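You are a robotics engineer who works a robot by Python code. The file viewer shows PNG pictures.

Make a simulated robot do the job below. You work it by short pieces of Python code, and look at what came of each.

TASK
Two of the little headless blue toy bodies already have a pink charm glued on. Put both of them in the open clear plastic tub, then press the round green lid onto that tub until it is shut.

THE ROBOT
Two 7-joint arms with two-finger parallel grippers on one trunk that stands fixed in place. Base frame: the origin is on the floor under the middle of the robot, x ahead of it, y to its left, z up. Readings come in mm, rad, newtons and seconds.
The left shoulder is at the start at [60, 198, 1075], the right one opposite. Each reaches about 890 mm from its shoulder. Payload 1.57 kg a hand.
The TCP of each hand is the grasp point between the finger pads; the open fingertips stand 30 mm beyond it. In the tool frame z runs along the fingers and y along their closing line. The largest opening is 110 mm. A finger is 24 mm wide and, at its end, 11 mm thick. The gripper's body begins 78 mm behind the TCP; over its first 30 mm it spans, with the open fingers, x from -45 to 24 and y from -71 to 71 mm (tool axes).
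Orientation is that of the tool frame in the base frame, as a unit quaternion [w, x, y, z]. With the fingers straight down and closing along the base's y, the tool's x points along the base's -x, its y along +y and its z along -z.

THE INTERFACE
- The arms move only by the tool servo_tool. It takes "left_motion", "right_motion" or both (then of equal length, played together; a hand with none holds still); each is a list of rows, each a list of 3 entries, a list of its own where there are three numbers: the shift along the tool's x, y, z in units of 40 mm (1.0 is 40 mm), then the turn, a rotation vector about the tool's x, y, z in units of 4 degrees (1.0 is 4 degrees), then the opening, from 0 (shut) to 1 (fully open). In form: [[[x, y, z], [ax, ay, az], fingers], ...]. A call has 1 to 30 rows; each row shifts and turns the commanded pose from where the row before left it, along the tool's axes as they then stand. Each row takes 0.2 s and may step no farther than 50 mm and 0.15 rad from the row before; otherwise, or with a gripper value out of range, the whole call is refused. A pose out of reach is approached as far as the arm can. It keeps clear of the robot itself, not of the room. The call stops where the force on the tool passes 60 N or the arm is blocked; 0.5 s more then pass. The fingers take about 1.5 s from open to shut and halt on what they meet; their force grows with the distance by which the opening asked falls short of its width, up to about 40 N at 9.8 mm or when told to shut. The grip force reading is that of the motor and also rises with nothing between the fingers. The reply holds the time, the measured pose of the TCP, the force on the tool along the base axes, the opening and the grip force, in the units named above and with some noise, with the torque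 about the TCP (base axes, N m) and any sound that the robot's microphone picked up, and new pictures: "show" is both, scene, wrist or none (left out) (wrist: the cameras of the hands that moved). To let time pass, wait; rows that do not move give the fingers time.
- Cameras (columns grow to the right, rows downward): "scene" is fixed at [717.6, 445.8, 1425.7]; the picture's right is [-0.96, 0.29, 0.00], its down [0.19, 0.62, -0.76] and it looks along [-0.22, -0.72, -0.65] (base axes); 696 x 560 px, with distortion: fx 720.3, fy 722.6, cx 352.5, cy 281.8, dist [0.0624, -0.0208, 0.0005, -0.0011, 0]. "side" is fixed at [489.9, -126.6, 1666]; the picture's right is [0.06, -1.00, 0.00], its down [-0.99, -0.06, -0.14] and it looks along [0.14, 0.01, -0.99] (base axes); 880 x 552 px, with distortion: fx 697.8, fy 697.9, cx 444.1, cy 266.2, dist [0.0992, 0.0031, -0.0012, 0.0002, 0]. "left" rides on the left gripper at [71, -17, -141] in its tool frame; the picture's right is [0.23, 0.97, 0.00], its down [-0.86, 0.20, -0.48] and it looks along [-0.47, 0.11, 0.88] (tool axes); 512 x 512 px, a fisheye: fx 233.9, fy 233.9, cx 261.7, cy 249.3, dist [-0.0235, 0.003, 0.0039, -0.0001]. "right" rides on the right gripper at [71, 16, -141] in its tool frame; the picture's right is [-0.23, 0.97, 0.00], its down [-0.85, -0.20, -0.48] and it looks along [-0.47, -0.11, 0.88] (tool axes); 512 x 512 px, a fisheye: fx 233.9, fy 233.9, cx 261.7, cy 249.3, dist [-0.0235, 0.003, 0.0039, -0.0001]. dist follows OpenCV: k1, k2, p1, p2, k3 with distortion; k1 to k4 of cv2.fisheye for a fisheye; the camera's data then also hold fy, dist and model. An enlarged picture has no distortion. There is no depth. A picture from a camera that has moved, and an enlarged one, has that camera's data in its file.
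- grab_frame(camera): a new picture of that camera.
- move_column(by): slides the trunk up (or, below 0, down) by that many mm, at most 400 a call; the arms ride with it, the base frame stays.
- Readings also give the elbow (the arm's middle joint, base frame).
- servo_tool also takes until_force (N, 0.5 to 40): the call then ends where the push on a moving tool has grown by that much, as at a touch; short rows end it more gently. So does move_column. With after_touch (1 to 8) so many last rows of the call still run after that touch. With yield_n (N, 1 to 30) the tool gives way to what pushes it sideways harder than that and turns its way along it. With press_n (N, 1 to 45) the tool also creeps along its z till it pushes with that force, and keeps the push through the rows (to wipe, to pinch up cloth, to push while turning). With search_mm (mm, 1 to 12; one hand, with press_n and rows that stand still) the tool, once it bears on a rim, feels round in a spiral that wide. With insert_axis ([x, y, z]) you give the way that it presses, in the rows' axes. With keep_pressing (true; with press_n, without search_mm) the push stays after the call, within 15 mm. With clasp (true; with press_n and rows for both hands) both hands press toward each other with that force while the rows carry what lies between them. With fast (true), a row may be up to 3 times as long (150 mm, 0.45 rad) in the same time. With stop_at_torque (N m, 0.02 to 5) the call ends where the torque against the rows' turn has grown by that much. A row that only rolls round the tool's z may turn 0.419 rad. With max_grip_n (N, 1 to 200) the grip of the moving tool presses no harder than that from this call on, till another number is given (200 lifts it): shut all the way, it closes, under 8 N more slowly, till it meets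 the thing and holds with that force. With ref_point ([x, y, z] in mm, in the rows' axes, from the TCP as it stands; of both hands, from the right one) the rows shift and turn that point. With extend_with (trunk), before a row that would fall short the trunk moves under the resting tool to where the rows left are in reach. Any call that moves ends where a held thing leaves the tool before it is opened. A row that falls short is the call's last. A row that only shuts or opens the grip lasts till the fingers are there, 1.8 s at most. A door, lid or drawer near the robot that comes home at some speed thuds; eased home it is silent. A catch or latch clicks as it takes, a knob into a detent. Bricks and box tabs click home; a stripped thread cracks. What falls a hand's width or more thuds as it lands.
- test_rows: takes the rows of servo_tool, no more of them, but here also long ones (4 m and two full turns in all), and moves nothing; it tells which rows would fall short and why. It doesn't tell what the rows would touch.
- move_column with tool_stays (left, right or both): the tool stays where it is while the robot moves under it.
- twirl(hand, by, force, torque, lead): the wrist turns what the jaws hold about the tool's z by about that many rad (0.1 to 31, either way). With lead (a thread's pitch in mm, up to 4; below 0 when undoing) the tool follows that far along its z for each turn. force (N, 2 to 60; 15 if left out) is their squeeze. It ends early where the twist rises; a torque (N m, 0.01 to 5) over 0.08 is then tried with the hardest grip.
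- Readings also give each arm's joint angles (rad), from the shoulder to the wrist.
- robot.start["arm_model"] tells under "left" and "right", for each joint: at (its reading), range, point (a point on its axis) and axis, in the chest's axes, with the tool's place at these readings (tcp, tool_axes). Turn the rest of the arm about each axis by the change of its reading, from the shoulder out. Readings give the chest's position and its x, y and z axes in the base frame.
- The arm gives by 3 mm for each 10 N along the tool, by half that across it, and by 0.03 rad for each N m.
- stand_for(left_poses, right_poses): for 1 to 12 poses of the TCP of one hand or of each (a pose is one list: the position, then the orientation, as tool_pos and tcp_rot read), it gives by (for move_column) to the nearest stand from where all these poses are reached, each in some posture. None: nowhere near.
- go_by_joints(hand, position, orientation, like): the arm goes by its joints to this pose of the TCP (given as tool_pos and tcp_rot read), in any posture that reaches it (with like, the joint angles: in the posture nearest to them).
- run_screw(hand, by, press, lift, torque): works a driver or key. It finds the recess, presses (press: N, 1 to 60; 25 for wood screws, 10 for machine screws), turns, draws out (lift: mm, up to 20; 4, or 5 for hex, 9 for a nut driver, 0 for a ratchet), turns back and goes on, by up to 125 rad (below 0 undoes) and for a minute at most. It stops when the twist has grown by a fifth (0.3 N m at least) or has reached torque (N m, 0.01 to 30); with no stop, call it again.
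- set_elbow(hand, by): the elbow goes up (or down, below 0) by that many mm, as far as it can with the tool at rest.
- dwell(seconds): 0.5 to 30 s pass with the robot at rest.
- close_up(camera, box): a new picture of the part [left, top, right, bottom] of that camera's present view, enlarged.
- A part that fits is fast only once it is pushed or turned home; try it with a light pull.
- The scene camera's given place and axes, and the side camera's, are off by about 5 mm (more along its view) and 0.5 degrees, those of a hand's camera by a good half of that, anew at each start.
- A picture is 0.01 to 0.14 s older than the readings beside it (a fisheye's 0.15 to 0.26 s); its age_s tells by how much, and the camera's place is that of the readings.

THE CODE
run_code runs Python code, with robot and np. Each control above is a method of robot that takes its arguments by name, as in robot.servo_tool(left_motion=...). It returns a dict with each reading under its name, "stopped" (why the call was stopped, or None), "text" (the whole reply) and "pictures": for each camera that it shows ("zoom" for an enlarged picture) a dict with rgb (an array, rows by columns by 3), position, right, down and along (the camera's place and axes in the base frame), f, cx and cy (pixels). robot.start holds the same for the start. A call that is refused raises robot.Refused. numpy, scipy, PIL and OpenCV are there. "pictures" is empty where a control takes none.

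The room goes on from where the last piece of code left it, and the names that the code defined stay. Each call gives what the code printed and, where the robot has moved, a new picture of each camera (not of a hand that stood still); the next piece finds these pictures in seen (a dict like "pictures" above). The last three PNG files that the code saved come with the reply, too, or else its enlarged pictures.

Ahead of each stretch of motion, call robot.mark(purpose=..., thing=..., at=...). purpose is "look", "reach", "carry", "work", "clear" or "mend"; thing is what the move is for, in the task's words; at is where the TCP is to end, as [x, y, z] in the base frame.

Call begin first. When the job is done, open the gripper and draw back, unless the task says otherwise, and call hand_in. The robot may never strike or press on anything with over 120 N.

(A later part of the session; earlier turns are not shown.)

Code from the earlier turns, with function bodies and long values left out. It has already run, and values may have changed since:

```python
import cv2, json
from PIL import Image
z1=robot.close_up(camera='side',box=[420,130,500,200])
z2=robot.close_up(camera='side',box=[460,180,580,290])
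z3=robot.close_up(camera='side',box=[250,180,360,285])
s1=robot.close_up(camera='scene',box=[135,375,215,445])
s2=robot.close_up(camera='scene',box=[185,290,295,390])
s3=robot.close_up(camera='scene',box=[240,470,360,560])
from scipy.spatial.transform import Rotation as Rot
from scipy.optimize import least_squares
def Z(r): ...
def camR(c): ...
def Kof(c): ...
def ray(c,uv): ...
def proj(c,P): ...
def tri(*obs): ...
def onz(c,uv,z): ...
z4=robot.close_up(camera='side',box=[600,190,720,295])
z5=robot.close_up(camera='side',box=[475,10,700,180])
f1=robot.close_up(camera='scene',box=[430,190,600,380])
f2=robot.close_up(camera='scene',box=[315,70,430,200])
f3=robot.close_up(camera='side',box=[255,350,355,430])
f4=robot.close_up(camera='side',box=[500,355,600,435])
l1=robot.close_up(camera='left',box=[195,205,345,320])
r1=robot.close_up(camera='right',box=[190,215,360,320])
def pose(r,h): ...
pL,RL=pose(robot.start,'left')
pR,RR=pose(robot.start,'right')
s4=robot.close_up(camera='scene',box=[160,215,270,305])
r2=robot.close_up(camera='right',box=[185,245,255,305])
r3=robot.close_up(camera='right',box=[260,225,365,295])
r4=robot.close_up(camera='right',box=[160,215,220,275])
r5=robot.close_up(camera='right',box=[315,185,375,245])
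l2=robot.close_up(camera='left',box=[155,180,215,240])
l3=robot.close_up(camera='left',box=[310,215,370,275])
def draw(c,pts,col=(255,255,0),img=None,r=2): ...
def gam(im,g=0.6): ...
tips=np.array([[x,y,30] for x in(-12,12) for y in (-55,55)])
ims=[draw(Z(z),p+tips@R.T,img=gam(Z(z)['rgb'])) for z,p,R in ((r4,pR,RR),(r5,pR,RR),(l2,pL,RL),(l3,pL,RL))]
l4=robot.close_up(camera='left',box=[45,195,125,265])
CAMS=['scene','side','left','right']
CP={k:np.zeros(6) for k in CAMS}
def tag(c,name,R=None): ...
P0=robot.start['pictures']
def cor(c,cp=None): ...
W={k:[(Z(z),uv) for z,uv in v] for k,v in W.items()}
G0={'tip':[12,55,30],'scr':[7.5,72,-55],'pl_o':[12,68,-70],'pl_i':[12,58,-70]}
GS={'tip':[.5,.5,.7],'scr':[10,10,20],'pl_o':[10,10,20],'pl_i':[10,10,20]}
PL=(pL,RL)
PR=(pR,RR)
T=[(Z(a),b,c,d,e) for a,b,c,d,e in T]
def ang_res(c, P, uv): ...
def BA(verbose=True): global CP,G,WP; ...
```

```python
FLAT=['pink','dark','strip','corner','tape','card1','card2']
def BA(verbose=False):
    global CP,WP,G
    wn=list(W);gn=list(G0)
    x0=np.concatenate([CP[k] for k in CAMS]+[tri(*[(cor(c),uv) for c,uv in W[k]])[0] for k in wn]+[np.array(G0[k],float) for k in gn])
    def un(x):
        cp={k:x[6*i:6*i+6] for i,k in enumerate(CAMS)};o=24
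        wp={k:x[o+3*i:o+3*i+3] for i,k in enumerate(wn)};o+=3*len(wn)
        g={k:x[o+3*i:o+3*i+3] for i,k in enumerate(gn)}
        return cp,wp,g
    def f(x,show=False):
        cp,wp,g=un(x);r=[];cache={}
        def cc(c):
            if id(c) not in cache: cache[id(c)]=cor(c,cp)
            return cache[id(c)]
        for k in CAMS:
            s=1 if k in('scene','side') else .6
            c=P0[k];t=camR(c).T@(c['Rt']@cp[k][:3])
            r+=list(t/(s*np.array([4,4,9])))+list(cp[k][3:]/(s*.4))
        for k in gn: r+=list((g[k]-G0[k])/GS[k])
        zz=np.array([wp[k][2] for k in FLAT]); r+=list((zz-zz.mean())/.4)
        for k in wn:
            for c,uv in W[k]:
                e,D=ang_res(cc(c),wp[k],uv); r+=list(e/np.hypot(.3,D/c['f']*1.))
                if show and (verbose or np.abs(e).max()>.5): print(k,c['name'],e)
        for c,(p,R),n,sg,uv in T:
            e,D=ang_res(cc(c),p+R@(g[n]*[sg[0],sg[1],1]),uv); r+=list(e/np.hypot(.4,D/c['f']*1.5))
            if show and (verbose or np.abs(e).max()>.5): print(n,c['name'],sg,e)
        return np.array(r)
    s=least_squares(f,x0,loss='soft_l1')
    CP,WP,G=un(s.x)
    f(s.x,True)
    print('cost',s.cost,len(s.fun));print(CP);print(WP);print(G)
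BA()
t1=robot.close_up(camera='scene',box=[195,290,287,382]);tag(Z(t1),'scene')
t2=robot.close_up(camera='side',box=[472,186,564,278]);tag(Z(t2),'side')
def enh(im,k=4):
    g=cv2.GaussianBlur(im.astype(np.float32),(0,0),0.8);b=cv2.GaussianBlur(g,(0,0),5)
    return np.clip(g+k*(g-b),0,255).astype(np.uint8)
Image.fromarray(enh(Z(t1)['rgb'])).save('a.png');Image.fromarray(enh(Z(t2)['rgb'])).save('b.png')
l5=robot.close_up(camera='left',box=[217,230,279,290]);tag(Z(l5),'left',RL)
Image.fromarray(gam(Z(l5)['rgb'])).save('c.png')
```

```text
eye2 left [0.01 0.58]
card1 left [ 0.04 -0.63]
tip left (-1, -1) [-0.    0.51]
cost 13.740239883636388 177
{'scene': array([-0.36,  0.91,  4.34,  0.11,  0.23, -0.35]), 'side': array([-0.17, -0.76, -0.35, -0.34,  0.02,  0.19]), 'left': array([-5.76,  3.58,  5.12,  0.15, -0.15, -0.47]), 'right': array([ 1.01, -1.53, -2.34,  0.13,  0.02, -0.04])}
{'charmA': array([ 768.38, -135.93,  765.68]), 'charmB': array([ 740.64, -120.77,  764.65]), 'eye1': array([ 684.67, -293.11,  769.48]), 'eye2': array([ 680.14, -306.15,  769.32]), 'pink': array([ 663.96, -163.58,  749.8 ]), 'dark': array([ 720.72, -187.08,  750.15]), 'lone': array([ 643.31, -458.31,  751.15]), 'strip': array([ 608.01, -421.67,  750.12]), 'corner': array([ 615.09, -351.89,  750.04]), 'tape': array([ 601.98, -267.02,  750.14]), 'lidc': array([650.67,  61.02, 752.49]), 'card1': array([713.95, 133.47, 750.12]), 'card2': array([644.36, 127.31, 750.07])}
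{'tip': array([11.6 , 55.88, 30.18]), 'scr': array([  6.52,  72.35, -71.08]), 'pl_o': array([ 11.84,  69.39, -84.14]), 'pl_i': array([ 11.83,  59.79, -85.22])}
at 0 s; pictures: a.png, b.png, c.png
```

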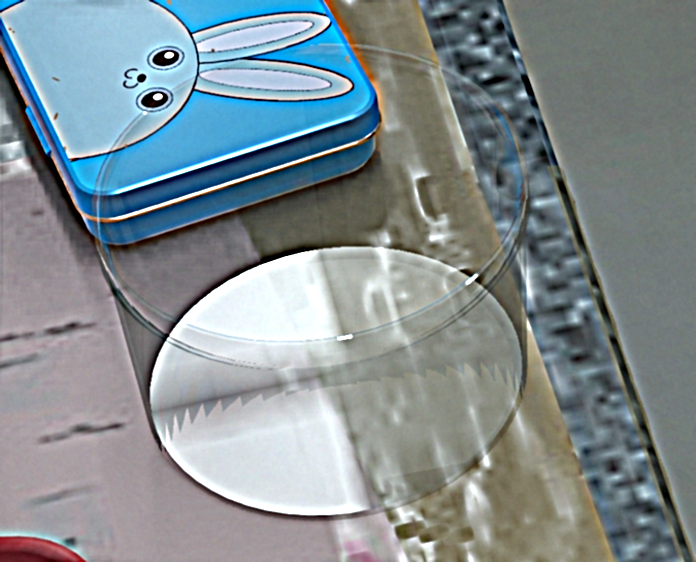

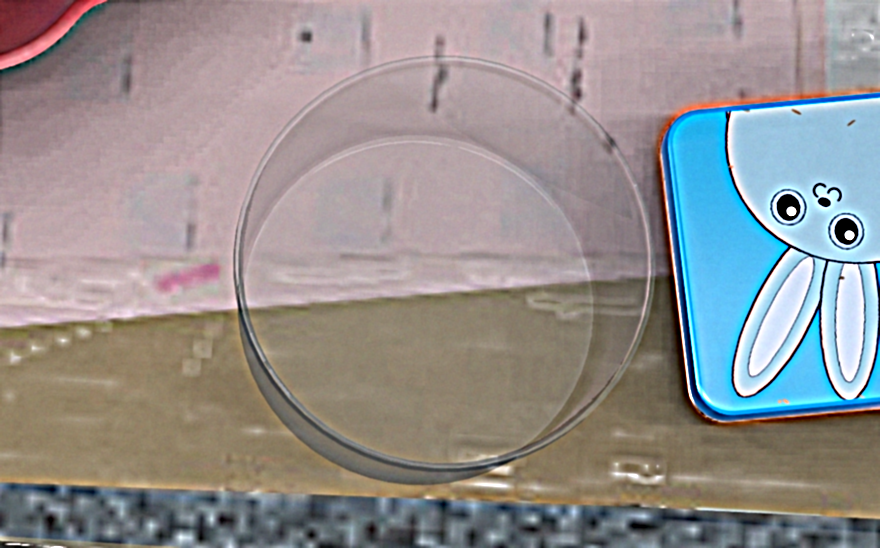

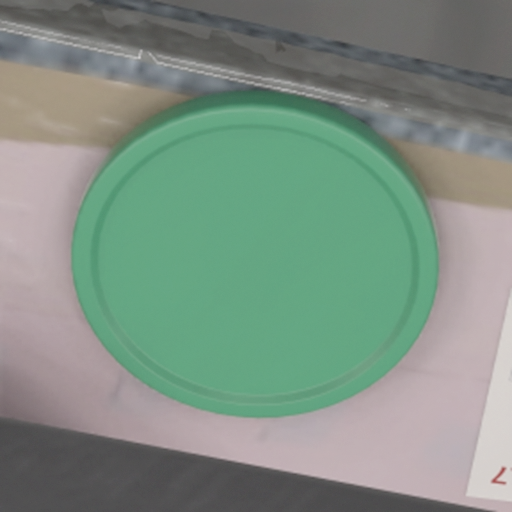

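```python
W.pop('lidc');BA()
def fitc(obs,x0,fixz=None):
    def f(x):
        z=x[2] if fixz is None else fixz
        return np.concatenate([np.linalg.norm(np.atleast_2d(onz(cor(c),uv,z))[:,:2]-x[:2],axis=1)-x[3] for c,uv in obs])
    s=least_squares(f,x0,loss='soft_l1',f_scale=.5);
    if fixz is not None: s.x[2]=fixz
    return s.x,np.round(np.sqrt(np.mean(s.fun**2)),2)
rim=[(Z(t2),[(234,265),(444,56),(655,265),(445,471),(300,113),(592,117),(590,414),(296,411)]),
     (Z(t1),[(94,218),(529,195),(345,43),(440,64),(130,124),(300,349)])]
print('rim',fitc(rim,[660,-215,800,42]))
bot=[(Z(t2),[(418,140),(593,310),(540,188),(296,190),(560,410)]),(Z(t1),[(150,402),(355,247),(522,372),(320,515),(225,284),(450,268),(200,480),(460,473)])]
print('bot',fitc(bot,[660,-215,752,38]))
def gmask(im):
    im=im.astype(int);return ((im[...,1]-im[...,0]>25)&(im[...,1]-im[...,2]>12)).astype(np.uint8)
def gcont(im):
    m=cv2.morphologyEx(gmask(im),cv2.MORPH_OPEN,np.ones((3,3)))
    c=max(cv2.findContours(m,cv2.RETR_EXTERNAL,cv2.CHAIN_APPROX_NONE)[0],key=len)[:,0].astype(float)
    h,w=m.shape;return c[(c[:,0]>2)&(c[:,1]>2)&(c[:,0]<w-3)&(c[:,1]<h-3)]
def fitcyl(obs,x0,zb):
    def f(x):
        r=[]
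        for c,uv in obs:
            cc=cor(c)
            d=np.min([np.linalg.norm(onz(cc,uv,z)[:,:2]-x[:2],axis=1) for z in np.linspace(zb,x[2],8)],axis=0);r.append(d-x[3])
        return np.concatenate(r)
    s=least_squares(f,x0,loss='soft_l1',f_scale=.3);return s.x,np.sqrt(np.mean(s.fun**2))
lo=[(Z(z),gcont(Z(z)['rgb'])[::5]) for z in (z3,s3,l5)]
print('lid',fitcyl(lo,[650,60,760,46],750));print('lid',fitcyl(lo[:2],[650,60,760,46],750))
inn=[(Z(z3),[(274,270),(442,102),(609,266),(441,432)]),(Z(s3),[(98,420),(355,183),(582,400)]),(Z(l5),[(90,255),(255,124),(420,265),(255,403)])]
print('lid ring',fitc(inn,[650,60,760,42]))
def circ(x,n=90): 
    a=np.linspace(0,2*np.pi,n,endpoint=False);return np.c_[x[0]+x[3]*np.cos(a),x[1]+x[3]*np.sin(a),np.full(n,x[2])]
RIM=fitc(rim,[660,-215,800,42])[0]
Image.fromarray(draw(cor(Z(t1)),circ(RIM,40),img=enh(Z(t1)['rgb']),r=1)).save('a.png')
Image.fromarray(draw(cor(Z(r3)),circ(RIM,40),img=enh(Z(r3)['rgb']),r=1)).save('b.png')
p1=robot.close_up(camera='scene',box=[70,360,260,520]);tag(Z(p1),'scene')
Image.fromarray(gam(Z(p1)['rgb'],.8)).save('c.png')
for a in [(662,175),(565,308),(420,440)]:
    for b in [(385,30),(570,100)]: print(a,b,tri((cor(Z(z1)),a),(cor(Z(s1)),b)))
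print('bodyA',tri((cor(Z(z1)),(467,193)),(cor(Z(s1)),(236,279))))
print('bodyB',tri((cor(Z(z1)),(328,367)),(cor(Z(s1)),(472,336))))
```

```text
eye2 left [0.03 0.61]
card1 left [ 0.14 -0.52]
tip left (-1, -1) [0.   0.51]
cost 13.551454284588786 173
{'scene': array([-0.21,  0.95,  4.51,  0.12,  0.23, -0.36]), 'side': array([-0.14, -0.96, -0.1 , -0.32,  0.02,  0.19]), 'left': array([-5.76,  3.56,  5.1 ,  0.15, -0.14, -0.48]), 'right': array([ 1.03, -1.57, -2.37,  0.12,  0.02, -0.04])}
{'charmA': array([ 768.44, -135.84,  765.72]), 'charmB': array([ 740.7 , -120.68,  764.69]), 'eye1': array([ 684.71, -293.06,  769.47]), 'eye2': array([ 680.18, -306.1 ,  769.31]), 'pink': array([ 664.  , -163.51,  749.8 ]), 'dark': array([ 720.77, -187.01,  750.15]), 'lone': array([ 643.32, -458.26,  751.13]), 'strip': array([ 608.02, -421.62,  750.11]), 'corner': array([ 615.1 , -351.84,  750.02]), 'tape': array([ 602.  , -266.95,  750.13]), 'card1': array([714.04, 133.64, 750.11]), 'card2': array([644.41, 127.47, 750.05])}
{'tip': array([11.61, 55.89, 30.19]), 'scr': array([  6.53,  72.32, -71.09]), 'pl_o': array([ 11.84,  69.35, -84.14]), 'pl_i': array([ 11.83,  59.75, -85.23])}
rim (array([ 660.05, -214.9 ,  806.61,   44.24]), np.float64(0.31))
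bot (array([ 660.1 , -215.51,  751.33,   38.77]), np.float64(0.33))
lid (array([649.92,  60.08, 758.77,  46.66]), np.float64(0.43514389634306294))
lid (array([650.  ,  60.32, 759.45,  46.62]), np.float64(0.2941012375990233))
lid ring (array([649.91,  60.04, 758.36,  42.16]), np.float64(0.23))
(662, 175) (385, 30) (array([ 750.28, -168.21,  785.23]), [13.66, 13.66])
(662, 175) (570, 100) (array([ 738.8 , -163.03,  777.24]), [28.01, 28.01])
(565, 308) (385, 30) (array([ 738.39, -157.28,  789.09]), [0.86, 0.86])
(565, 308) (570, 100) (array([ 727.41, -153.19,  778.62]), [14.96, 14.96])
(420, 440) (385, 30) (array([ 724.94, -138.  ,  802.84]), [12.86, 12.86])
(420, 440) (570, 100) (array([ 714.53, -134.93,  790.09]), [0.76, 0.76])
bodyA (array([ 765.64, -140.61,  761.7 ]), [0.35, 0.35])
bodyB (array([ 733.92, -119.11,  762.48]), [0.06, 0.06])
at 0 s; pictures: a.png, b.png, c.png
```

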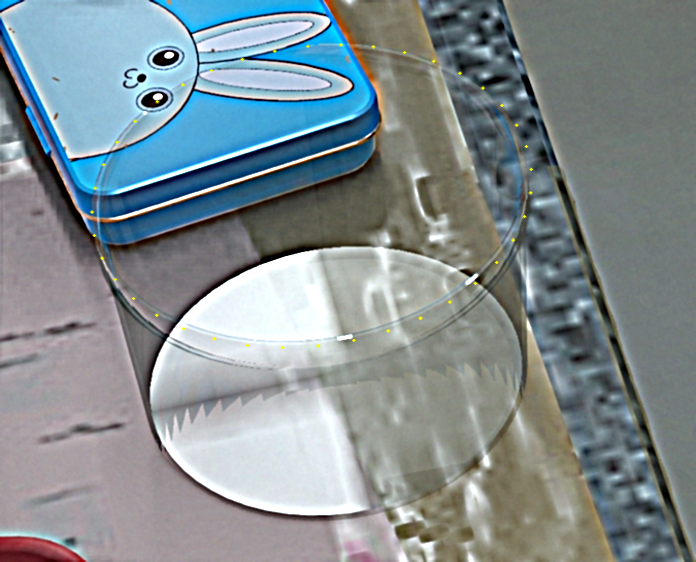

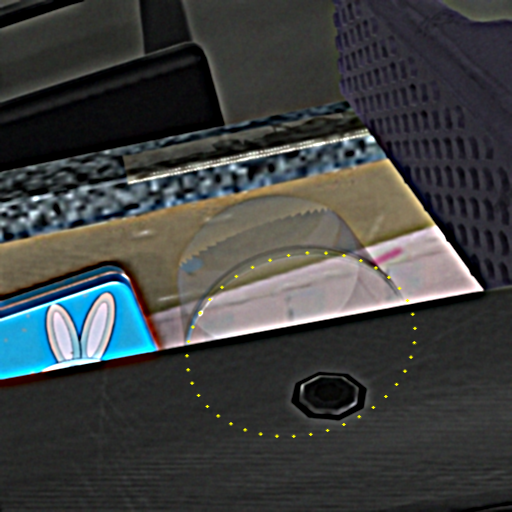

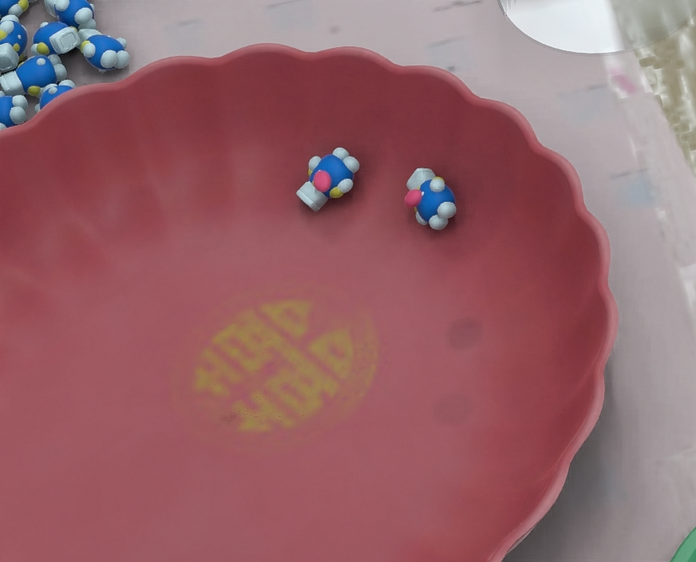

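```python
p2=robot.close_up(camera='side',box=[305,15,505,215]);tag(Z(p2),'side')
im=Z(p2)['rgb'].astype(int)
m=((im[...,0]>1.45*im[...,1])&(im[...,0]>1.3*im[...,2])).astype(np.uint8)
m=cv2.morphologyEx(m,cv2.MORPH_CLOSE,np.ones((5,5)))
c=max(cv2.findContours(m,cv2.RETR_EXTERNAL,cv2.CHAIN_APPROX_NONE)[0],key=len)[:,0].astype(float)
print('plate',fitc([(Z(p2),c[::4])],[800,-60,789,115],fixz=789))
a1=robot.close_up(camera='side',box=[430,142,478,188]);tag(Z(a1),'side')
a2=robot.close_up(camera='scene',box=[146,392,204,434]);tag(Z(a2),'scene')
Image.fromarray(enh(Z(p2)['rgb'],1)).save('a.png');Image.fromarray(Z(a1)['rgb']).save('b.png');Image.fromarray(gam(Z(a2)['rgb'],.8)).save('c.png')
cs,cc=cor(Z(z1)),cor(Z(s1))
F={'A foot1':((470,231),(279,251)),'A foot2':((497,215),(256,231)),'A handR':((494,166),(198,249)),'A handL':((433,215),(266,300)),'A neck':((438,143),(186,330)),
'B hand':((333,367),(476,299)),'B foot1':((292,380),(497,356)),'B foot2':((288,364),(479,383)),'B neck':((384,351),(437,286))}
for k,(a,b) in F.items(): print(k,tri((cs,a),(cc,b)))
print('spot',tri((cs,(42,370)),(cor(Z(p1)),(465,332))))
print('lone body',tri((cor(Z(z4)),(466,394)),(cor(Z(s4)),(450,248)),(cor(Z(r2)),(274,243))))
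```

```text
plate (array([806.16, -60.66, 789.  , 121.2 ]), np.float64(1.01))
A foot1 (array([ 758.58, -141.56,  764.32]), [0.02, 0.02])
A foot2 (array([ 761.42, -145.91,  764.86]), [0.11, 0.11])
A handR (array([ 769.87, -144.89,  764.98]), [0.12, 0.12])
A handL (array([ 761.64, -135.16,  761.81]), [0.09, 0.09])
A neck (array([ 774.16, -135.07,  759.85]), [0.82, 0.82])
B hand (array([ 732.23, -120.02,  769.13]), [0.01, 0.01])
B foot1 (array([ 730.93, -113.22,  763.87]), [0.04, 0.04])
B foot2 (array([ 734.38, -112.25,  760.25]), [0.28, 0.28])
B neck (array([ 737.2 , -128.43,  763.94]), [0.23, 0.23])
spot (array([732.36, -70.53, 754.42]), [0.08, 0.08])
lone body (array([ 634.93, -411.62,  755.95]), [0.2, 0.1, 0.16])
at 0 s; pictures: a.png, b.png, c.png
```

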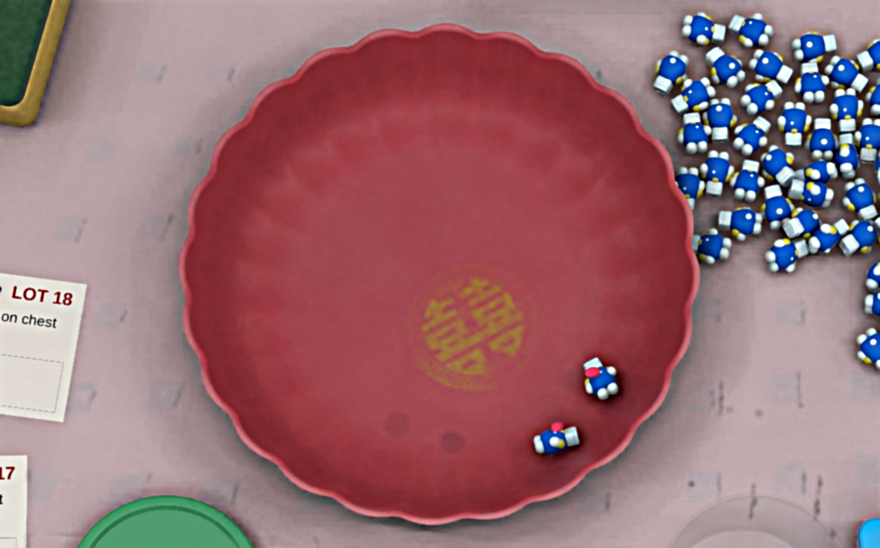

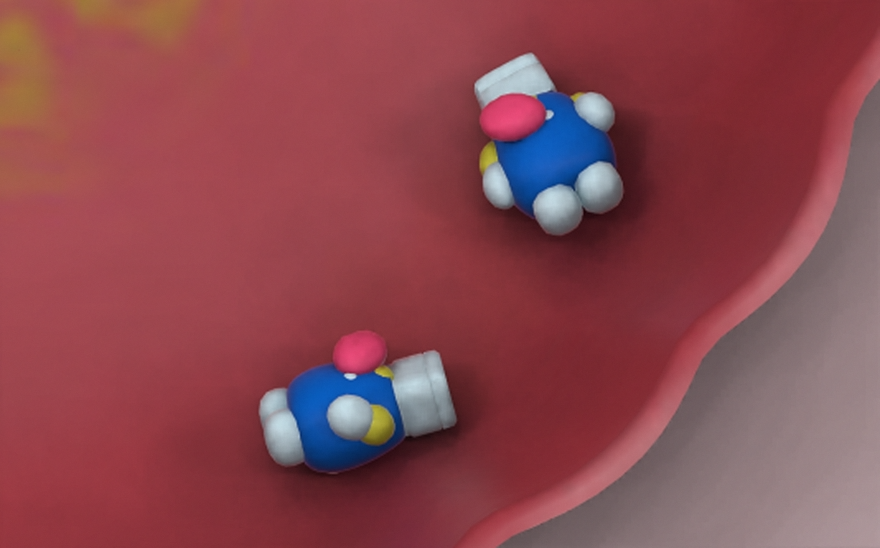

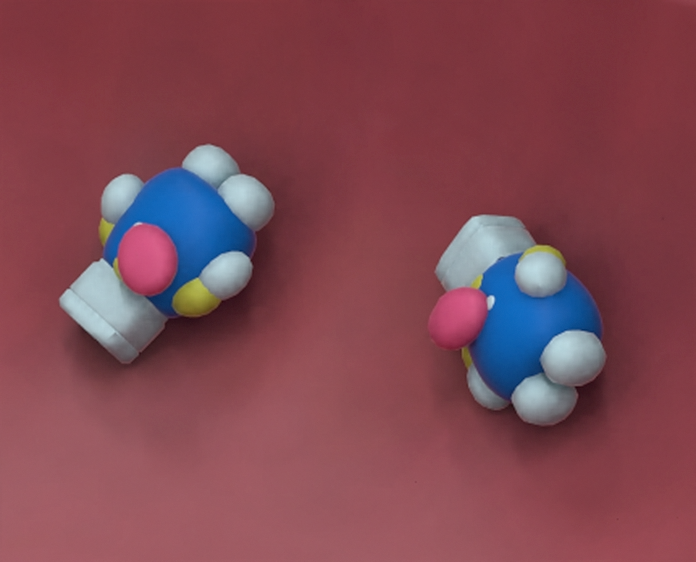

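```python
PC=np.array([806.2,-60.7])
p3=robot.close_up(camera='scene',box=[0,365,250,560]);tag(Z(p3),'scene')
def stretch(im,lo,hi,ch=1):
    g=cv2.GaussianBlur(im[...,ch].astype(np.float32),(0,0),1.2);g=np.clip((g-lo)/(hi-lo),0,1)*255
    return np.dstack([g]*3).astype(np.uint8).copy()
for z,n in ((p2,'a.png'),(p3,'b.png')):
    im=stretch(Z(z)['rgb'],95,185,0)
    for r,zz in ((80,754.5),(92,756),(102,761),(110,770)):
        im=draw(cor(Z(z)),circ([*PC,zz,r],48),img=im,r=1,col=(255,0,0))
    Image.fromarray(im).save(n)
d=ray(cor(Z(a2)),(490,387));o=cor(Z(a2))['position']
for zz in (756,757,758,759,760):
    P=onz(cor(Z(a2)),(490,387),zz);print(P,np.linalg.norm(P-[732.23,-120.02,769.13]),np.linalg.norm(P[:2]-PC))
c4,cs4,cr2=cor(Z(z4)),cor(Z(s4)),cor(Z(r2))
print(tri((c4,(441,376)),(cs4,(437,261))),tri((c4,(437,396)),(cs4,(459,259))),tri((c4,(466,417)),(cs4,(476,237))),tri((c4,(470,368)),(cs4,(422,248))))
```

```text
[ 739.12 -118.61  756.  ] 14.895997296660104 88.6156038159592
[ 739.09 -117.77  757.  ] 14.11594990293474 88.09447574853552
[ 739.06 -116.93  758.  ] 13.417814713432602 87.57828771432656
[ 739.03 -116.09  759.  ] 12.814985974539344 87.06712757613626
[ 738.99 -115.25  760.  ] 12.321460270319335 86.56108440613944
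(array([ 638.87, -404.82,  758.06]), [0.06, 0.06]) (array([ 633.74, -403.91,  758.16]), [0.08, 0.08]) (array([ 628.62, -411.18,  758.18]), [0.21, 0.21]) (array([ 641.42, -412.36,  756.89]), [0.09, 0.09])
at 0 s; pictures: a.png, b.png
```

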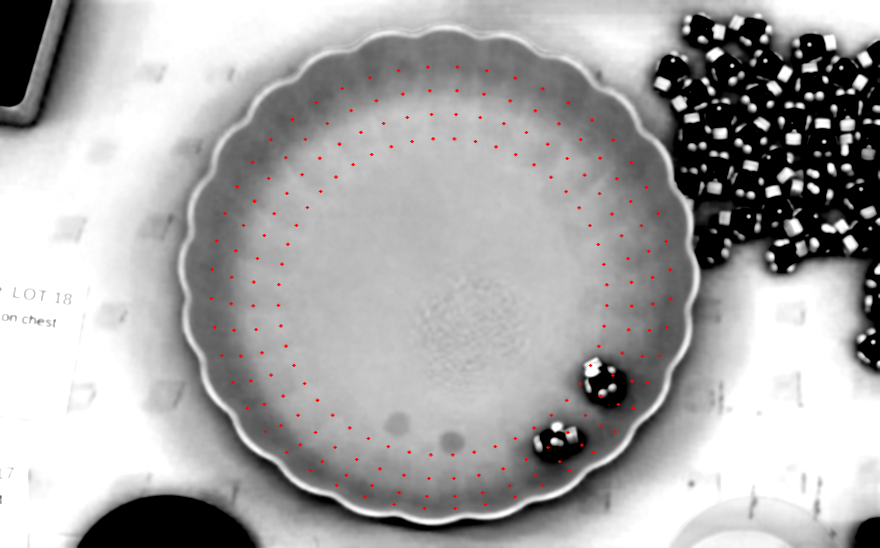

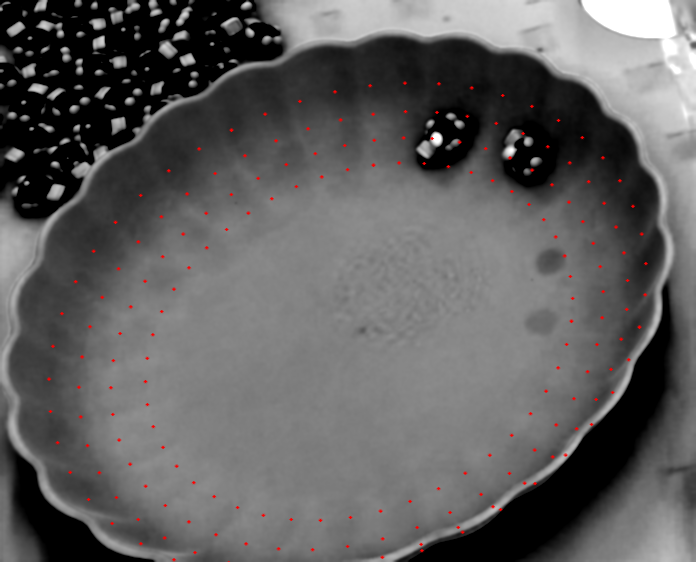

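```python
from scipy.optimize import differential_evolution
from scipy.interpolate import PchipInterpolator
prof=PchipInterpolator([0,75,85,90,94,100,105,110,115,118],[754.2,754.4,755,755.7,756.8,759.8,764,770.5,780,789])
def plate_clear(P):
    r=np.linalg.norm(P[:,:2]-PC,axis=1);rc=np.minimum(r,118)
    d=(P[:,2]-prof(rc))/np.sqrt(1+prof(rc,1)**2)
    return np.where(P[:,2]>789,np.hypot(np.maximum(118-r,0),P[:,2]-789),d)
R0=np.diag([-1.,1,-1])
def ori(yaw,t,s):
    # yaw: heading of tool -x (deg); t: lean of the hand toward its +x (camera side); s: lean of the hand toward its +y
    return Rot.from_euler('z',yaw,degrees=True).as_matrix()@Rot.from_euler('x',-s,degrees=True).as_matrix()@Rot.from_euler('y',-t,degrees=True).as_matrix()@R0
def fpts(w):
    L=[]
    for sg in(-1,1):
        for x in np.linspace(-12,12,5):
            L+=[(x,sg*w/2,30),(x*.92,sg*(w/2+8),30),(x*.92,sg*(w/2+11),27)]
            for z in (20,10,0,-10,-20,-40): L+=[(x,sg*w/2,z),(x,sg*(w/2+(12 if z>5 else 17)),z)]
    return np.array(L)
SA=[([765.64,-140.61,761.7],6.2),([758.58,-141.56,764.32],2.7),([761.42,-145.91,764.86],2.7),([769.87,-144.89,764.98],2.4),([761.64,-135.16,761.81],2.4),([772.8,-135.8,759.6],5.),([768.44,-135.84,765.72],3.2)]
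SB=[([733.92,-119.11,762.48],6.2),([730.93,-113.22,763.87],2.7),([734.38,-112.25,760.25],2.7),([732.23,-120.02,769.13],2.4),([739,-116.3,758.8],2.4),([737,-127.6,763.9],5.),([740.7,-120.68,764.69],3.2)]
def sph_clear(S,p,R,w):
    o=[]
    for c,r in S:
        q=(np.array(c)-p)@R
        d=np.array([abs(q[0])-12,abs(abs(q[1])-w/2-5.5)-5.5,q[2]-30])
        o.append(np.linalg.norm(np.maximum(d,0))+min(d.max(),0)-r)
    return min(o)
SH=np.array([60,-198,1075.])
def ev(x,C,con,S,So,w):
    R=ori(*x[:3]);p=C-R@[x[3],0,x[4]]
    pc=min(plate_clear(p+fpts(ww)@R.T).min() for ww in (w,w-8))
    q=(np.array(con)-p)@R
    mar=min((30-q[:,2]).min(),(12-np.abs(q[:,0])).min()-1.5)
    ax=np.array(con[0])-con[1];ax/=np.linalg.norm(ax)
    mis=np.degrees(np.arccos(abs(ax@R[:,1])))
    reach=np.linalg.norm(p-243*R[:,2]-SH)
    return dict(p=p,R=R,plate=pc,mar=mar,mis=mis,reach=reach,other=sph_clear(So,p,R,w) if So else 9,own=sph_clear(S,p,R,w))
def opt(C,con,S,So,w,mm):
    def f(x):
        e=ev(x,C,con,S,So,w)
        return -e['mar']+10*max(0,.8-e['plate'])+10*max(0,1.5-e['other'])+max(0,e['mis']-mm)+.3*max(0,e['reach']-615)+.01*abs(x[1])
    s=differential_evolution(f,[(0,70),(0,35),(-5,25),(-9,9),(18,30)],seed=1,maxiter=120,popsize=12,tol=1e-4)
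    e=ev(s.x,C,con,S,So,w);print(s.x,{k:np.round(v,1) for k,v in e.items() if k!='R'});return s.x,e
conA=[SA[3][0],SA[4][0]];CA=np.mean(conA,axis=0)
for mm in (8,14,20): opt(CA,conA,SA,SB,24,mm)
conB=[[732.2,-110.3,762],[737.9,-130.6,764.1]];CB=np.mean(conB,axis=0)
for mm in (8,14,20): opt(CB,conB,SB,None,28,mm)
```

```text
[42.98 24.01  6.44  7.27 25.92] {'p': array([ 760.9, -140.5,  789.9]), 'plate': np.float64(0.8), 'mar': np.float64(3.2), 'mis': np.float64(8.0), 'reach': np.float64(615.0), 'other': np.float64(2.6), 'own': np.float64(3.1)}
[43.99 24.78  6.02  7.3  25.8 ] {'p': array([ 760.8, -140.9,  789.7]), 'plate': np.float64(0.8), 'mar': np.float64(3.2), 'mis': np.float64(8.8), 'reach': np.float64(615.0), 'other': np.float64(2.4), 'own': np.float64(3.1)}
[44.   24.8   6.02  7.3  25.8 ] {'p': array([ 760.8, -140.9,  789.7]), 'plate': np.float64(0.8), 'mar': np.float64(3.2), 'mis': np.float64(8.8), 'reach': np.float64(615.0), 'other': np.float64(2.4), 'own': np.float64(3.1)}
[22.71 13.78  9.62  7.72 28.26] {'p': array([ 733.9, -115.6,  791.9]), 'plate': np.float64(0.8), 'mar': np.float64(1.4), 'mis': np.float64(8.0), 'reach': np.float64(614.9), 'other': np.int64(9), 'own': np.float64(1.6)}
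[25.96 13.66  8.29  7.08 28.51] {'p': array([ 733.3, -116.6,  792.1]), 'plate': np.float64(0.8), 'mar': np.float64(1.5), 'mis': np.float64(10.5), 'reach': np.float64(615.0), 'other': np.int64(9), 'own': np.float64(1.7)}
[25.96 13.66  8.29  7.08 28.51] {'p': array([ 733.3, -116.6,  792.1]), 'plate': np.float64(0.8), 'mar': np.float64(1.5), 'mis': np.float64(10.5), 'reach': np.float64(615.0), 'other': np.int64(9), 'own': np.float64(1.7)}
at 0 s; pictures: none, as the robot has not moved
```

```python
from scipy.spatial.transform import Slerp
from math import comb
last=robot.start
def quat(R):
    q=Rot.from_matrix(R).as_quat();return [q[3],q[0],q[1],q[2]]
def bez(P,t):
    n=len(P)-1;t=np.asarray(t)[:,None]
    return sum(comb(n,i)*t**i*(1-t)**(n-i)*np.array(P[i],float) for i in range(n+1))
def torows(p,R,poses,gs):
    rows=[]
    for (p1,R1),g in zip(poses,gs):
        rows.append([[float(v) for v in R.T@(p1-p)/40],[float(v) for v in np.degrees(Rot.from_matrix(R.T@R1).as_rotvec())/4],float(g)]);p,R=p1,R1
    return rows
def plan(ctrl,R1,n,g0,g1=None,start=None,rspan=(0,1),gspan=(0,.8)):
    p,R=pose(last,'right') if start is None else start
    P=[p]+list(ctrl);tt=np.linspace(0,1,400);B=bez(P,tt)
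    L=np.r_[0,np.cumsum(np.linalg.norm(np.diff(B,axis=0),axis=1))]+tt*1e-9
    u=np.arange(1,n+1)/n;s=(1-np.cos(np.pi*u))/2
    ps=bez(P,np.interp(s*L[-1],L,tt))
    k=np.clip((u-rspan[0])/(rspan[1]-rspan[0]),0,1);k=(1-np.cos(np.pi*k))/2
    Rs=Slerp([0,1],Rot.from_matrix([R,R if R1 is None else R1]))(k).as_matrix()
    g1=g0 if g1 is None else g1
    gs=g0+(g1-g0)*np.clip((u-gspan[0])/(gspan[1]-gspan[0]),0,1)
    plan.poses=list(zip(ps,Rs))
    return torows(p,R,plan.poses,gs)
def rep(r):
    print('stopped',r['stopped'],'t',r['clock'])
    print({k:v for k,v in r.items() if k not in('text','pictures','stopped','clock','chest axes') and not k.startswith('left')})
def go(rows,**kw):
    global last
    last=robot.servo_tool(right_motion=rows,**kw);rep(last);return last
eA=ev([41,25,7,6.5,26.2],CA,conA,SA,SB,25);print({k:np.round(v,1) for k,v in eA.items() if k!='R'})
pA,RA=eA['p'],eA['R']
preA=pA-35*RA[:,2]
rows=plan([pA-190*RA[:,2],preA],RA,15,1,25/110)
print(robot.test_rows(right_motion=rows)['text'])
print('cam',pA+RA@[71,16,-141])
TUB=np.array([660.1,-215.1]);LID=np.array([650.,60.2])
for nm,p,R in (('A',pA,RA),('tub',[*TUB,795],ori(30,10,0)),('lid',[*LID,781],ori(25,0,0)),('lid5',[*LID,782],ori(25,5,0)),('press',[*TUB,830],ori(0,0,0))):
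    print(nm,robot.stand_for(right_poses=[[*map(float,p),*map(float,quat(R))]])['text'])
    print(robot.test_rows(right_motion=torows(pR,RR,[(np.array(p),R)],[1]))['text'])
```

```text
{'p': array([ 759.7, -141. ,  789.7]), 'plate': np.float64(0.1), 'mar': np.float64(3.0), 'mis': np.float64(7.0), 'reach': np.float64(608.4), 'other': np.float64(1.8), 'own': np.float64(3.6)}
every row is in reach
cam [ 647.95 -201.32  884.79]
A by: 0.0
every row is in reach
tub by: 0.0
every row is in reach
lid by: None
right hand would fall short: row 1 (row 1: the arm would meet the other arm; short by 12.0 mm and 0.017 rad; no clear posture reaches the last pose from here; it does with the tool turned by [0.105, -0.244, 0.0] rad about the base axes; with extend_with the robot looks for a place from which the rows are in reach)
lid5 by: None
every row is in reach
press by: 0.0
every row is in reach
at 0 s; pictures: scene, side
```

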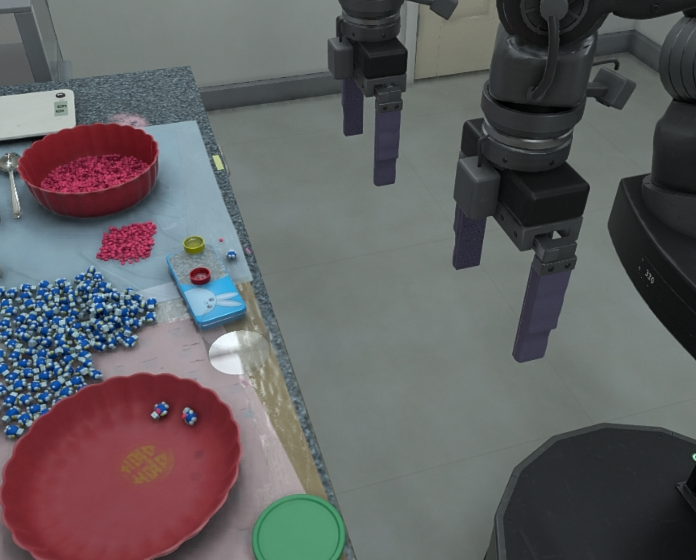

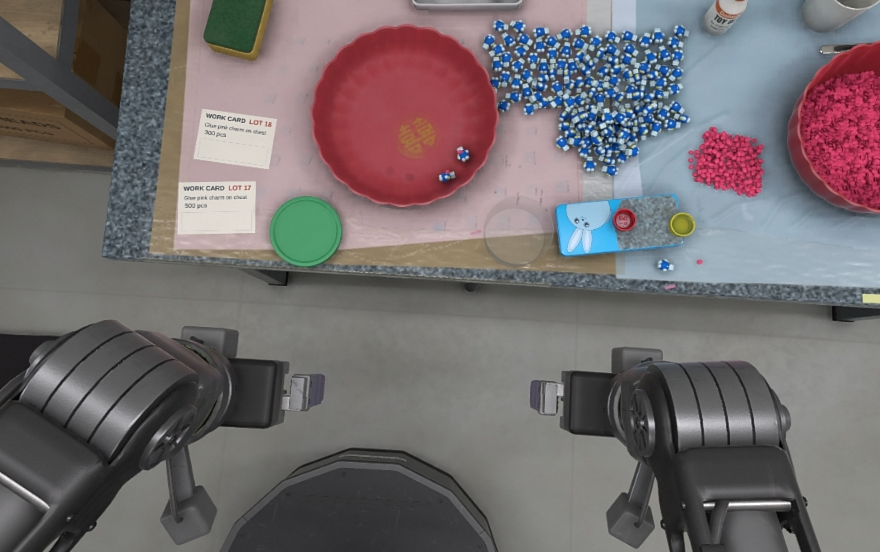

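```python
def look(cam,P,half):
    R=pose(last,'right')[1]
    if cam=='right':
        c=robot.grab_frame(camera='right')['pictures']['right'];tag(c,'right',R)
    else: c=P0[cam]
    u,v=proj(cor(c),P);h,w=c['rgb'].shape[:2]
    z=Z(robot.close_up(camera=cam,box=[int(max(0,u-half)),int(max(0,v-half)),int(min(w,u+half)),int(min(h,v+half))]))
    return tag(z,cam,R if cam=='right' else (RL if cam=='left' else None))
def tipsW(r=None):
    r=last if r is None else r
    p,R=pose(r,'right');w=r['right_opening']/2+.85
    return p+np.array([[x,y,30.2] for x in(-11.6,11.6) for y in(-w,w)])@R.T
def save(*ims):
    for im,n in zip(ims,'abc'): Image.fromarray(im).save(n+'.png')
robot.mark(purpose='reach',thing='first blue toy body with a pink charm',at=[float(v) for v in pA])
go(rows)
print(preA,quat(RA))
h1=look('right',CA+[0,0,10],45);h2=look('scene',CA+[0,0,20],48);h3=look('side',CA+[0,0,10],48)
save(*[draw(cor(c),[s[0] for s in SA+SB],img=draw(cor(c),tipsW(),img=gam(c['rgb'],.8)),col=(0,255,0)) for c in (h1,h2,h3)])
```

```text
stopped None t 4.0
{'right_tool_pos': [744.4, -146.9, 821.5], 'right_tcp_rot': [0.224, -0.352, 0.909, 0.021], 'right_wrist_force': [-0.3, -0.6, -0.5], 'right_moment': [0.01, -0.01, -0.02], 'right_opening': 25.2, 'right_finger_force': 0.1, 'right_joint angles': [0.115, 1.073, 0.194, 1.079, -0.475, 0.63, -0.534], 'right_elbow': [346.1, -263.1, 1175.8], "right joints allow a turn about the tool's z of": [4.189, -2.618], 'trunk travel left (down, up)': [-523.0, 67.0], 'chest position': [1.8, -1.4, 1075.2]}
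[ 746.03 -147.77  821.17] [np.float64(0.22322769528618672), np.float64(-0.3536448958025586), np.float64(0.9081362457173991), np.float64(0.01983035411490353)]
at 4 s; pictures: scene, right, side, a.png, b.png, c.png
```

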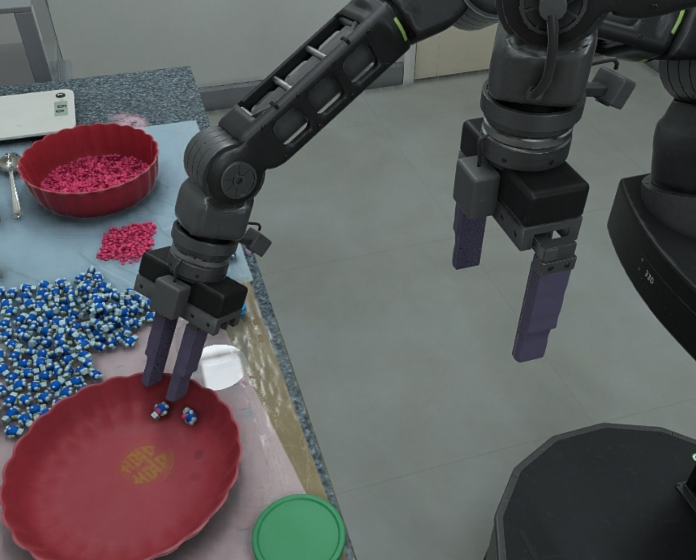

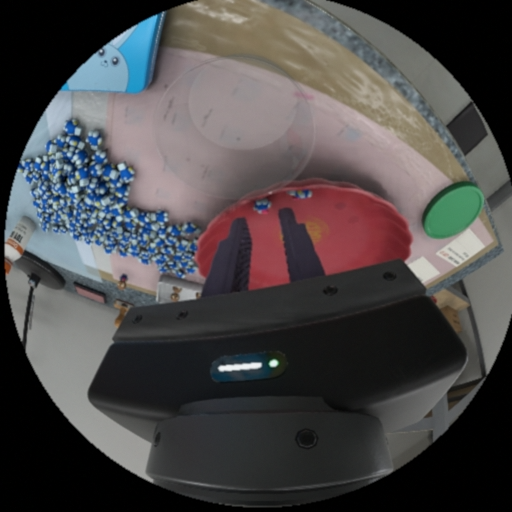

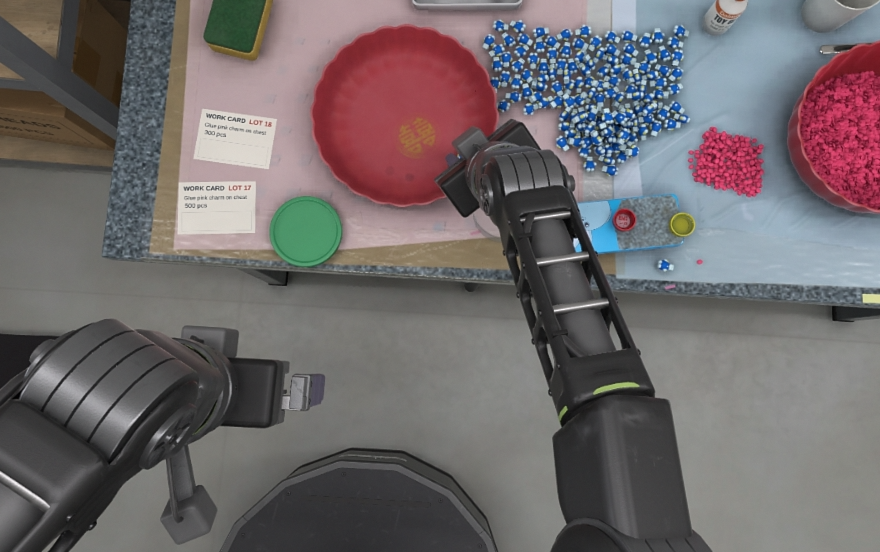

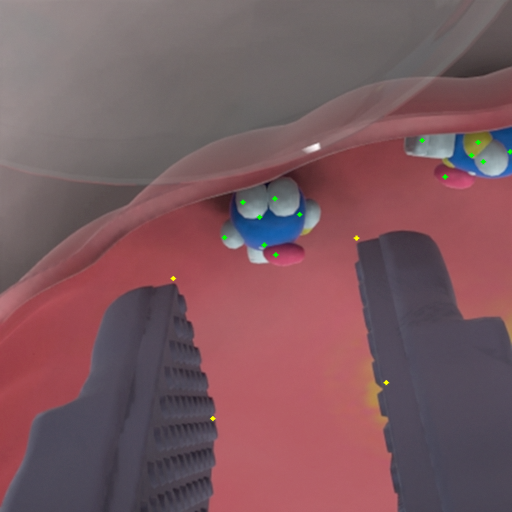

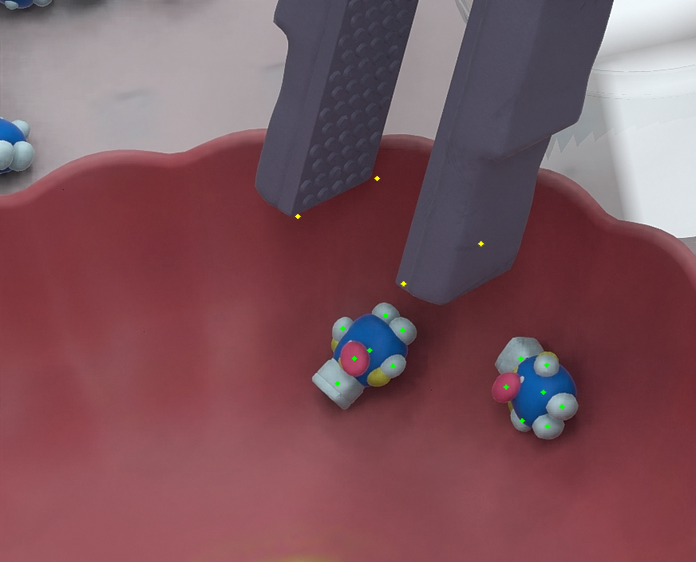

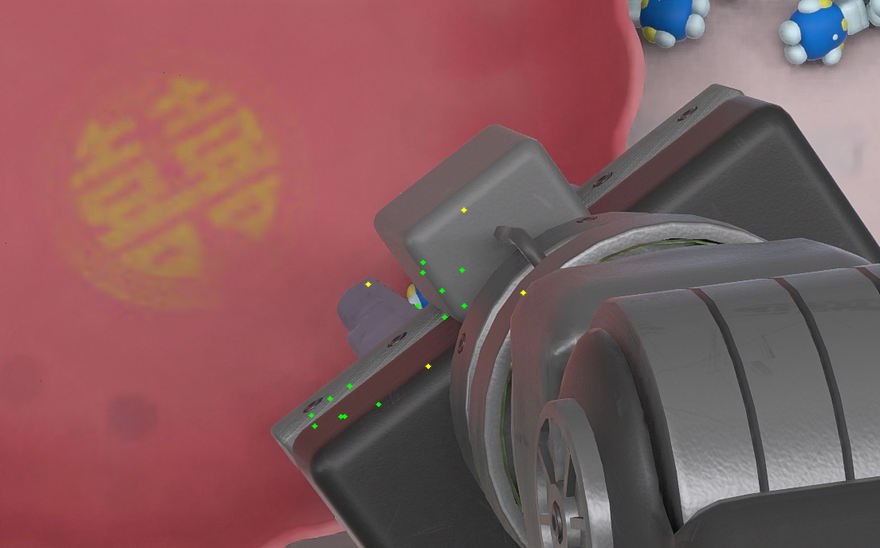

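```python
PRE=pose(last,'right')
for k,(a,b) in F.items():
    if k in('A foot1','A foot2','A handR','A handL','B hand'): W[k]=[(Z(z1),a),(Z(s1),b)]
W['A foot1'].append((h1,(284,196)));W['A foot2'].append((h1,(252,201)));W['A handR'].append((h1,(234.5,234)));W['A handL'].append((h1,(307,214)))
W['B hand'].append((h1,(492,158)));W['charmA'].append((h1,(284,254)));W['charmB'].append((h1,(454,177)))
G0['tip2']=[11.6,13.45,30.2];GS['tip2']=[.3,.3,.3]
T+=[(h2,PRE,'tip2',(-1,-1),(293,216)),(h2,PRE,'tip2',(1,-1),(374,177)),(h2,PRE,'tip2',(-1,1),(396,283)),
    (h1,PRE,'tip2',(1,-1),(175,283)),(h1,PRE,'tip2',(1,1),(358,242))]
BA()
h4=look('right',[*TUB,807],92)
h5=look('right',[*LID,757],42)
save(draw(cor(h4),circ([*TUB,807.5,44],36),img=enh(h4['rgb'],3),r=1),draw(cor(h5),np.r_[circ([*LID,759,46.6],36),circ([*LID,750,46.6],36)],img=gam(h5['rgb']),r=1))
```

```text
eye2 left [-0.01  0.57]
card1 left [ 0.28 -0.55]
tip2 scene (1, -1) [-0.61  0.05]
cost 18.360965708226274 220
{'scene': array([-0.35,  0.48,  2.37,  0.07,  0.35, -0.32]), 'side': array([ 1.03, -1.38, -1.16, -0.27,  0.14,  0.27]), 'left': array([-6.04,  3.51,  5.19,  0.15, -0.04, -0.53]), 'right': array([ 1.12, -2.3 , -2.18, -0.01,  0.05, -0.17])}
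{'charmA': array([ 767.18, -135.1 ,  766.  ]), 'charmB': array([ 739.53, -120.  ,  765.09]), 'eye1': array([ 683.82, -292.15,  769.8 ]), 'eye2': array([ 679.32, -305.17,  769.65]), 'pink': array([ 663.02, -162.9 ,  750.26]), 'dark': array([ 719.65, -186.23,  750.6 ]), 'lone': array([ 642.64, -456.95,  751.71]), 'strip': array([ 607.41, -420.53,  750.63]), 'corner': array([ 614.41, -350.94,  750.51]), 'tape': array([ 601.22, -266.25,  750.61]), 'card1': array([712.53, 133.7 , 750.6 ]), 'card2': array([643.09, 127.49, 750.55]), 'A foot1': array([ 757.33, -140.86,  764.45]), 'A foot2': array([ 760.17, -145.13,  765.15]), 'A handR': array([ 768.54, -144.14,  765.03]), 'A handL': array([ 760.44, -134.48,  762.11]), 'B hand': array([ 731.07, -119.52,  769.1 ])}
{'tip': array([11.58, 55.89, 30.46]), 'scr': array([  6.52,  72.38, -70.61]), 'pl_o': array([ 11.83,  69.53, -84.11]), 'pl_i': array([ 11.82,  59.93, -85.11]), 'tip2': array([11.49, 13.33, 30.18])}
at 4 s; pictures: a.png, b.png
```

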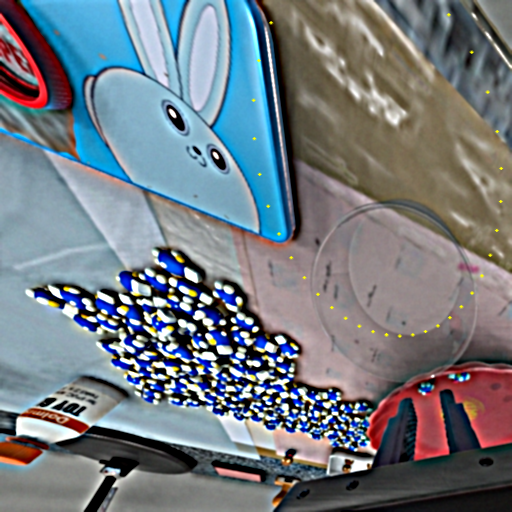

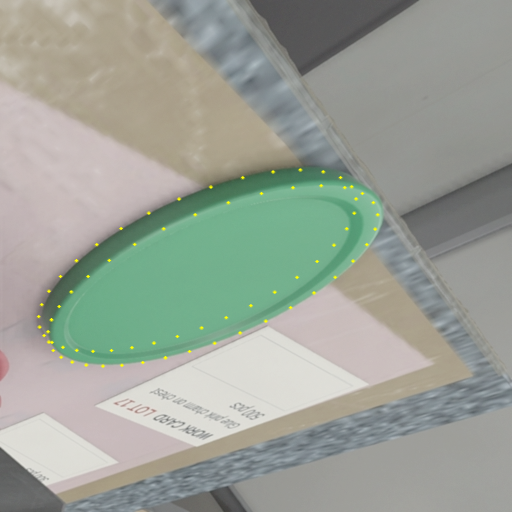

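```python
print({a:b for a,b in h4.items() if a!='rgb'})
hf=tag(robot.grab_frame(camera='right')['pictures']['right'],'right',PRE[1])
RIM=fitc(rim,[660,-215,800,42]);print(RIM);print(fitc(bot,[660,-215,752,38]))
print('lid',fitcyl(lo[:2]+[(h5,gcont(h5['rgb'])[::5])],[650,60,760,46],750.5))
im=draw(cor(hf),circ(RIM[0],36),img=enh(hf['rgb'],2),r=1)
h6=tag(Z(robot.close_up(camera='right',box=[150,120,240,210])),'right',PRE[1])
h7=tag(Z(robot.close_up(camera='right',box=[235,60,325,150])),'right',PRE[1])
save(cv2.resize(im[30:230,130:340],None,fx=4,fy=4,interpolation=cv2.INTER_CUBIC),*[draw(cor(c),circ(RIM[0],72),img=enh(c['rgb'],2),r=1) for c in (h6,h7)])
```

```text
{'position': array([ 634. , -205.9,  914.9]), 'right': array([-0.48,  0.88, -0.02]), 'down': array([0.5 , 0.3 , 0.81]), 'along': array([ 0.72,  0.38, -0.58]), 'f': 198.3, 'cx': 425.1, 'cy': 425.1, 'age_s': 0.18, 'name': 'right', 'Rt': array([[-0.65, -0.65,  0.39],
       [-0.63,  0.75,  0.2 ],
       [-0.42, -0.12, -0.9 ]])}
(array([ 659.22, -214.24,  806.8 ,   44.14]), np.float64(0.32))
(array([ 659.18, -214.81,  751.72,   38.67]), np.float64(0.33))
lid (array([648.85,  60.4 , 758.9 ,  46.61]), np.float64(1.216671680647333))
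at 4 s; pictures: a.png, b.png, c.png
```

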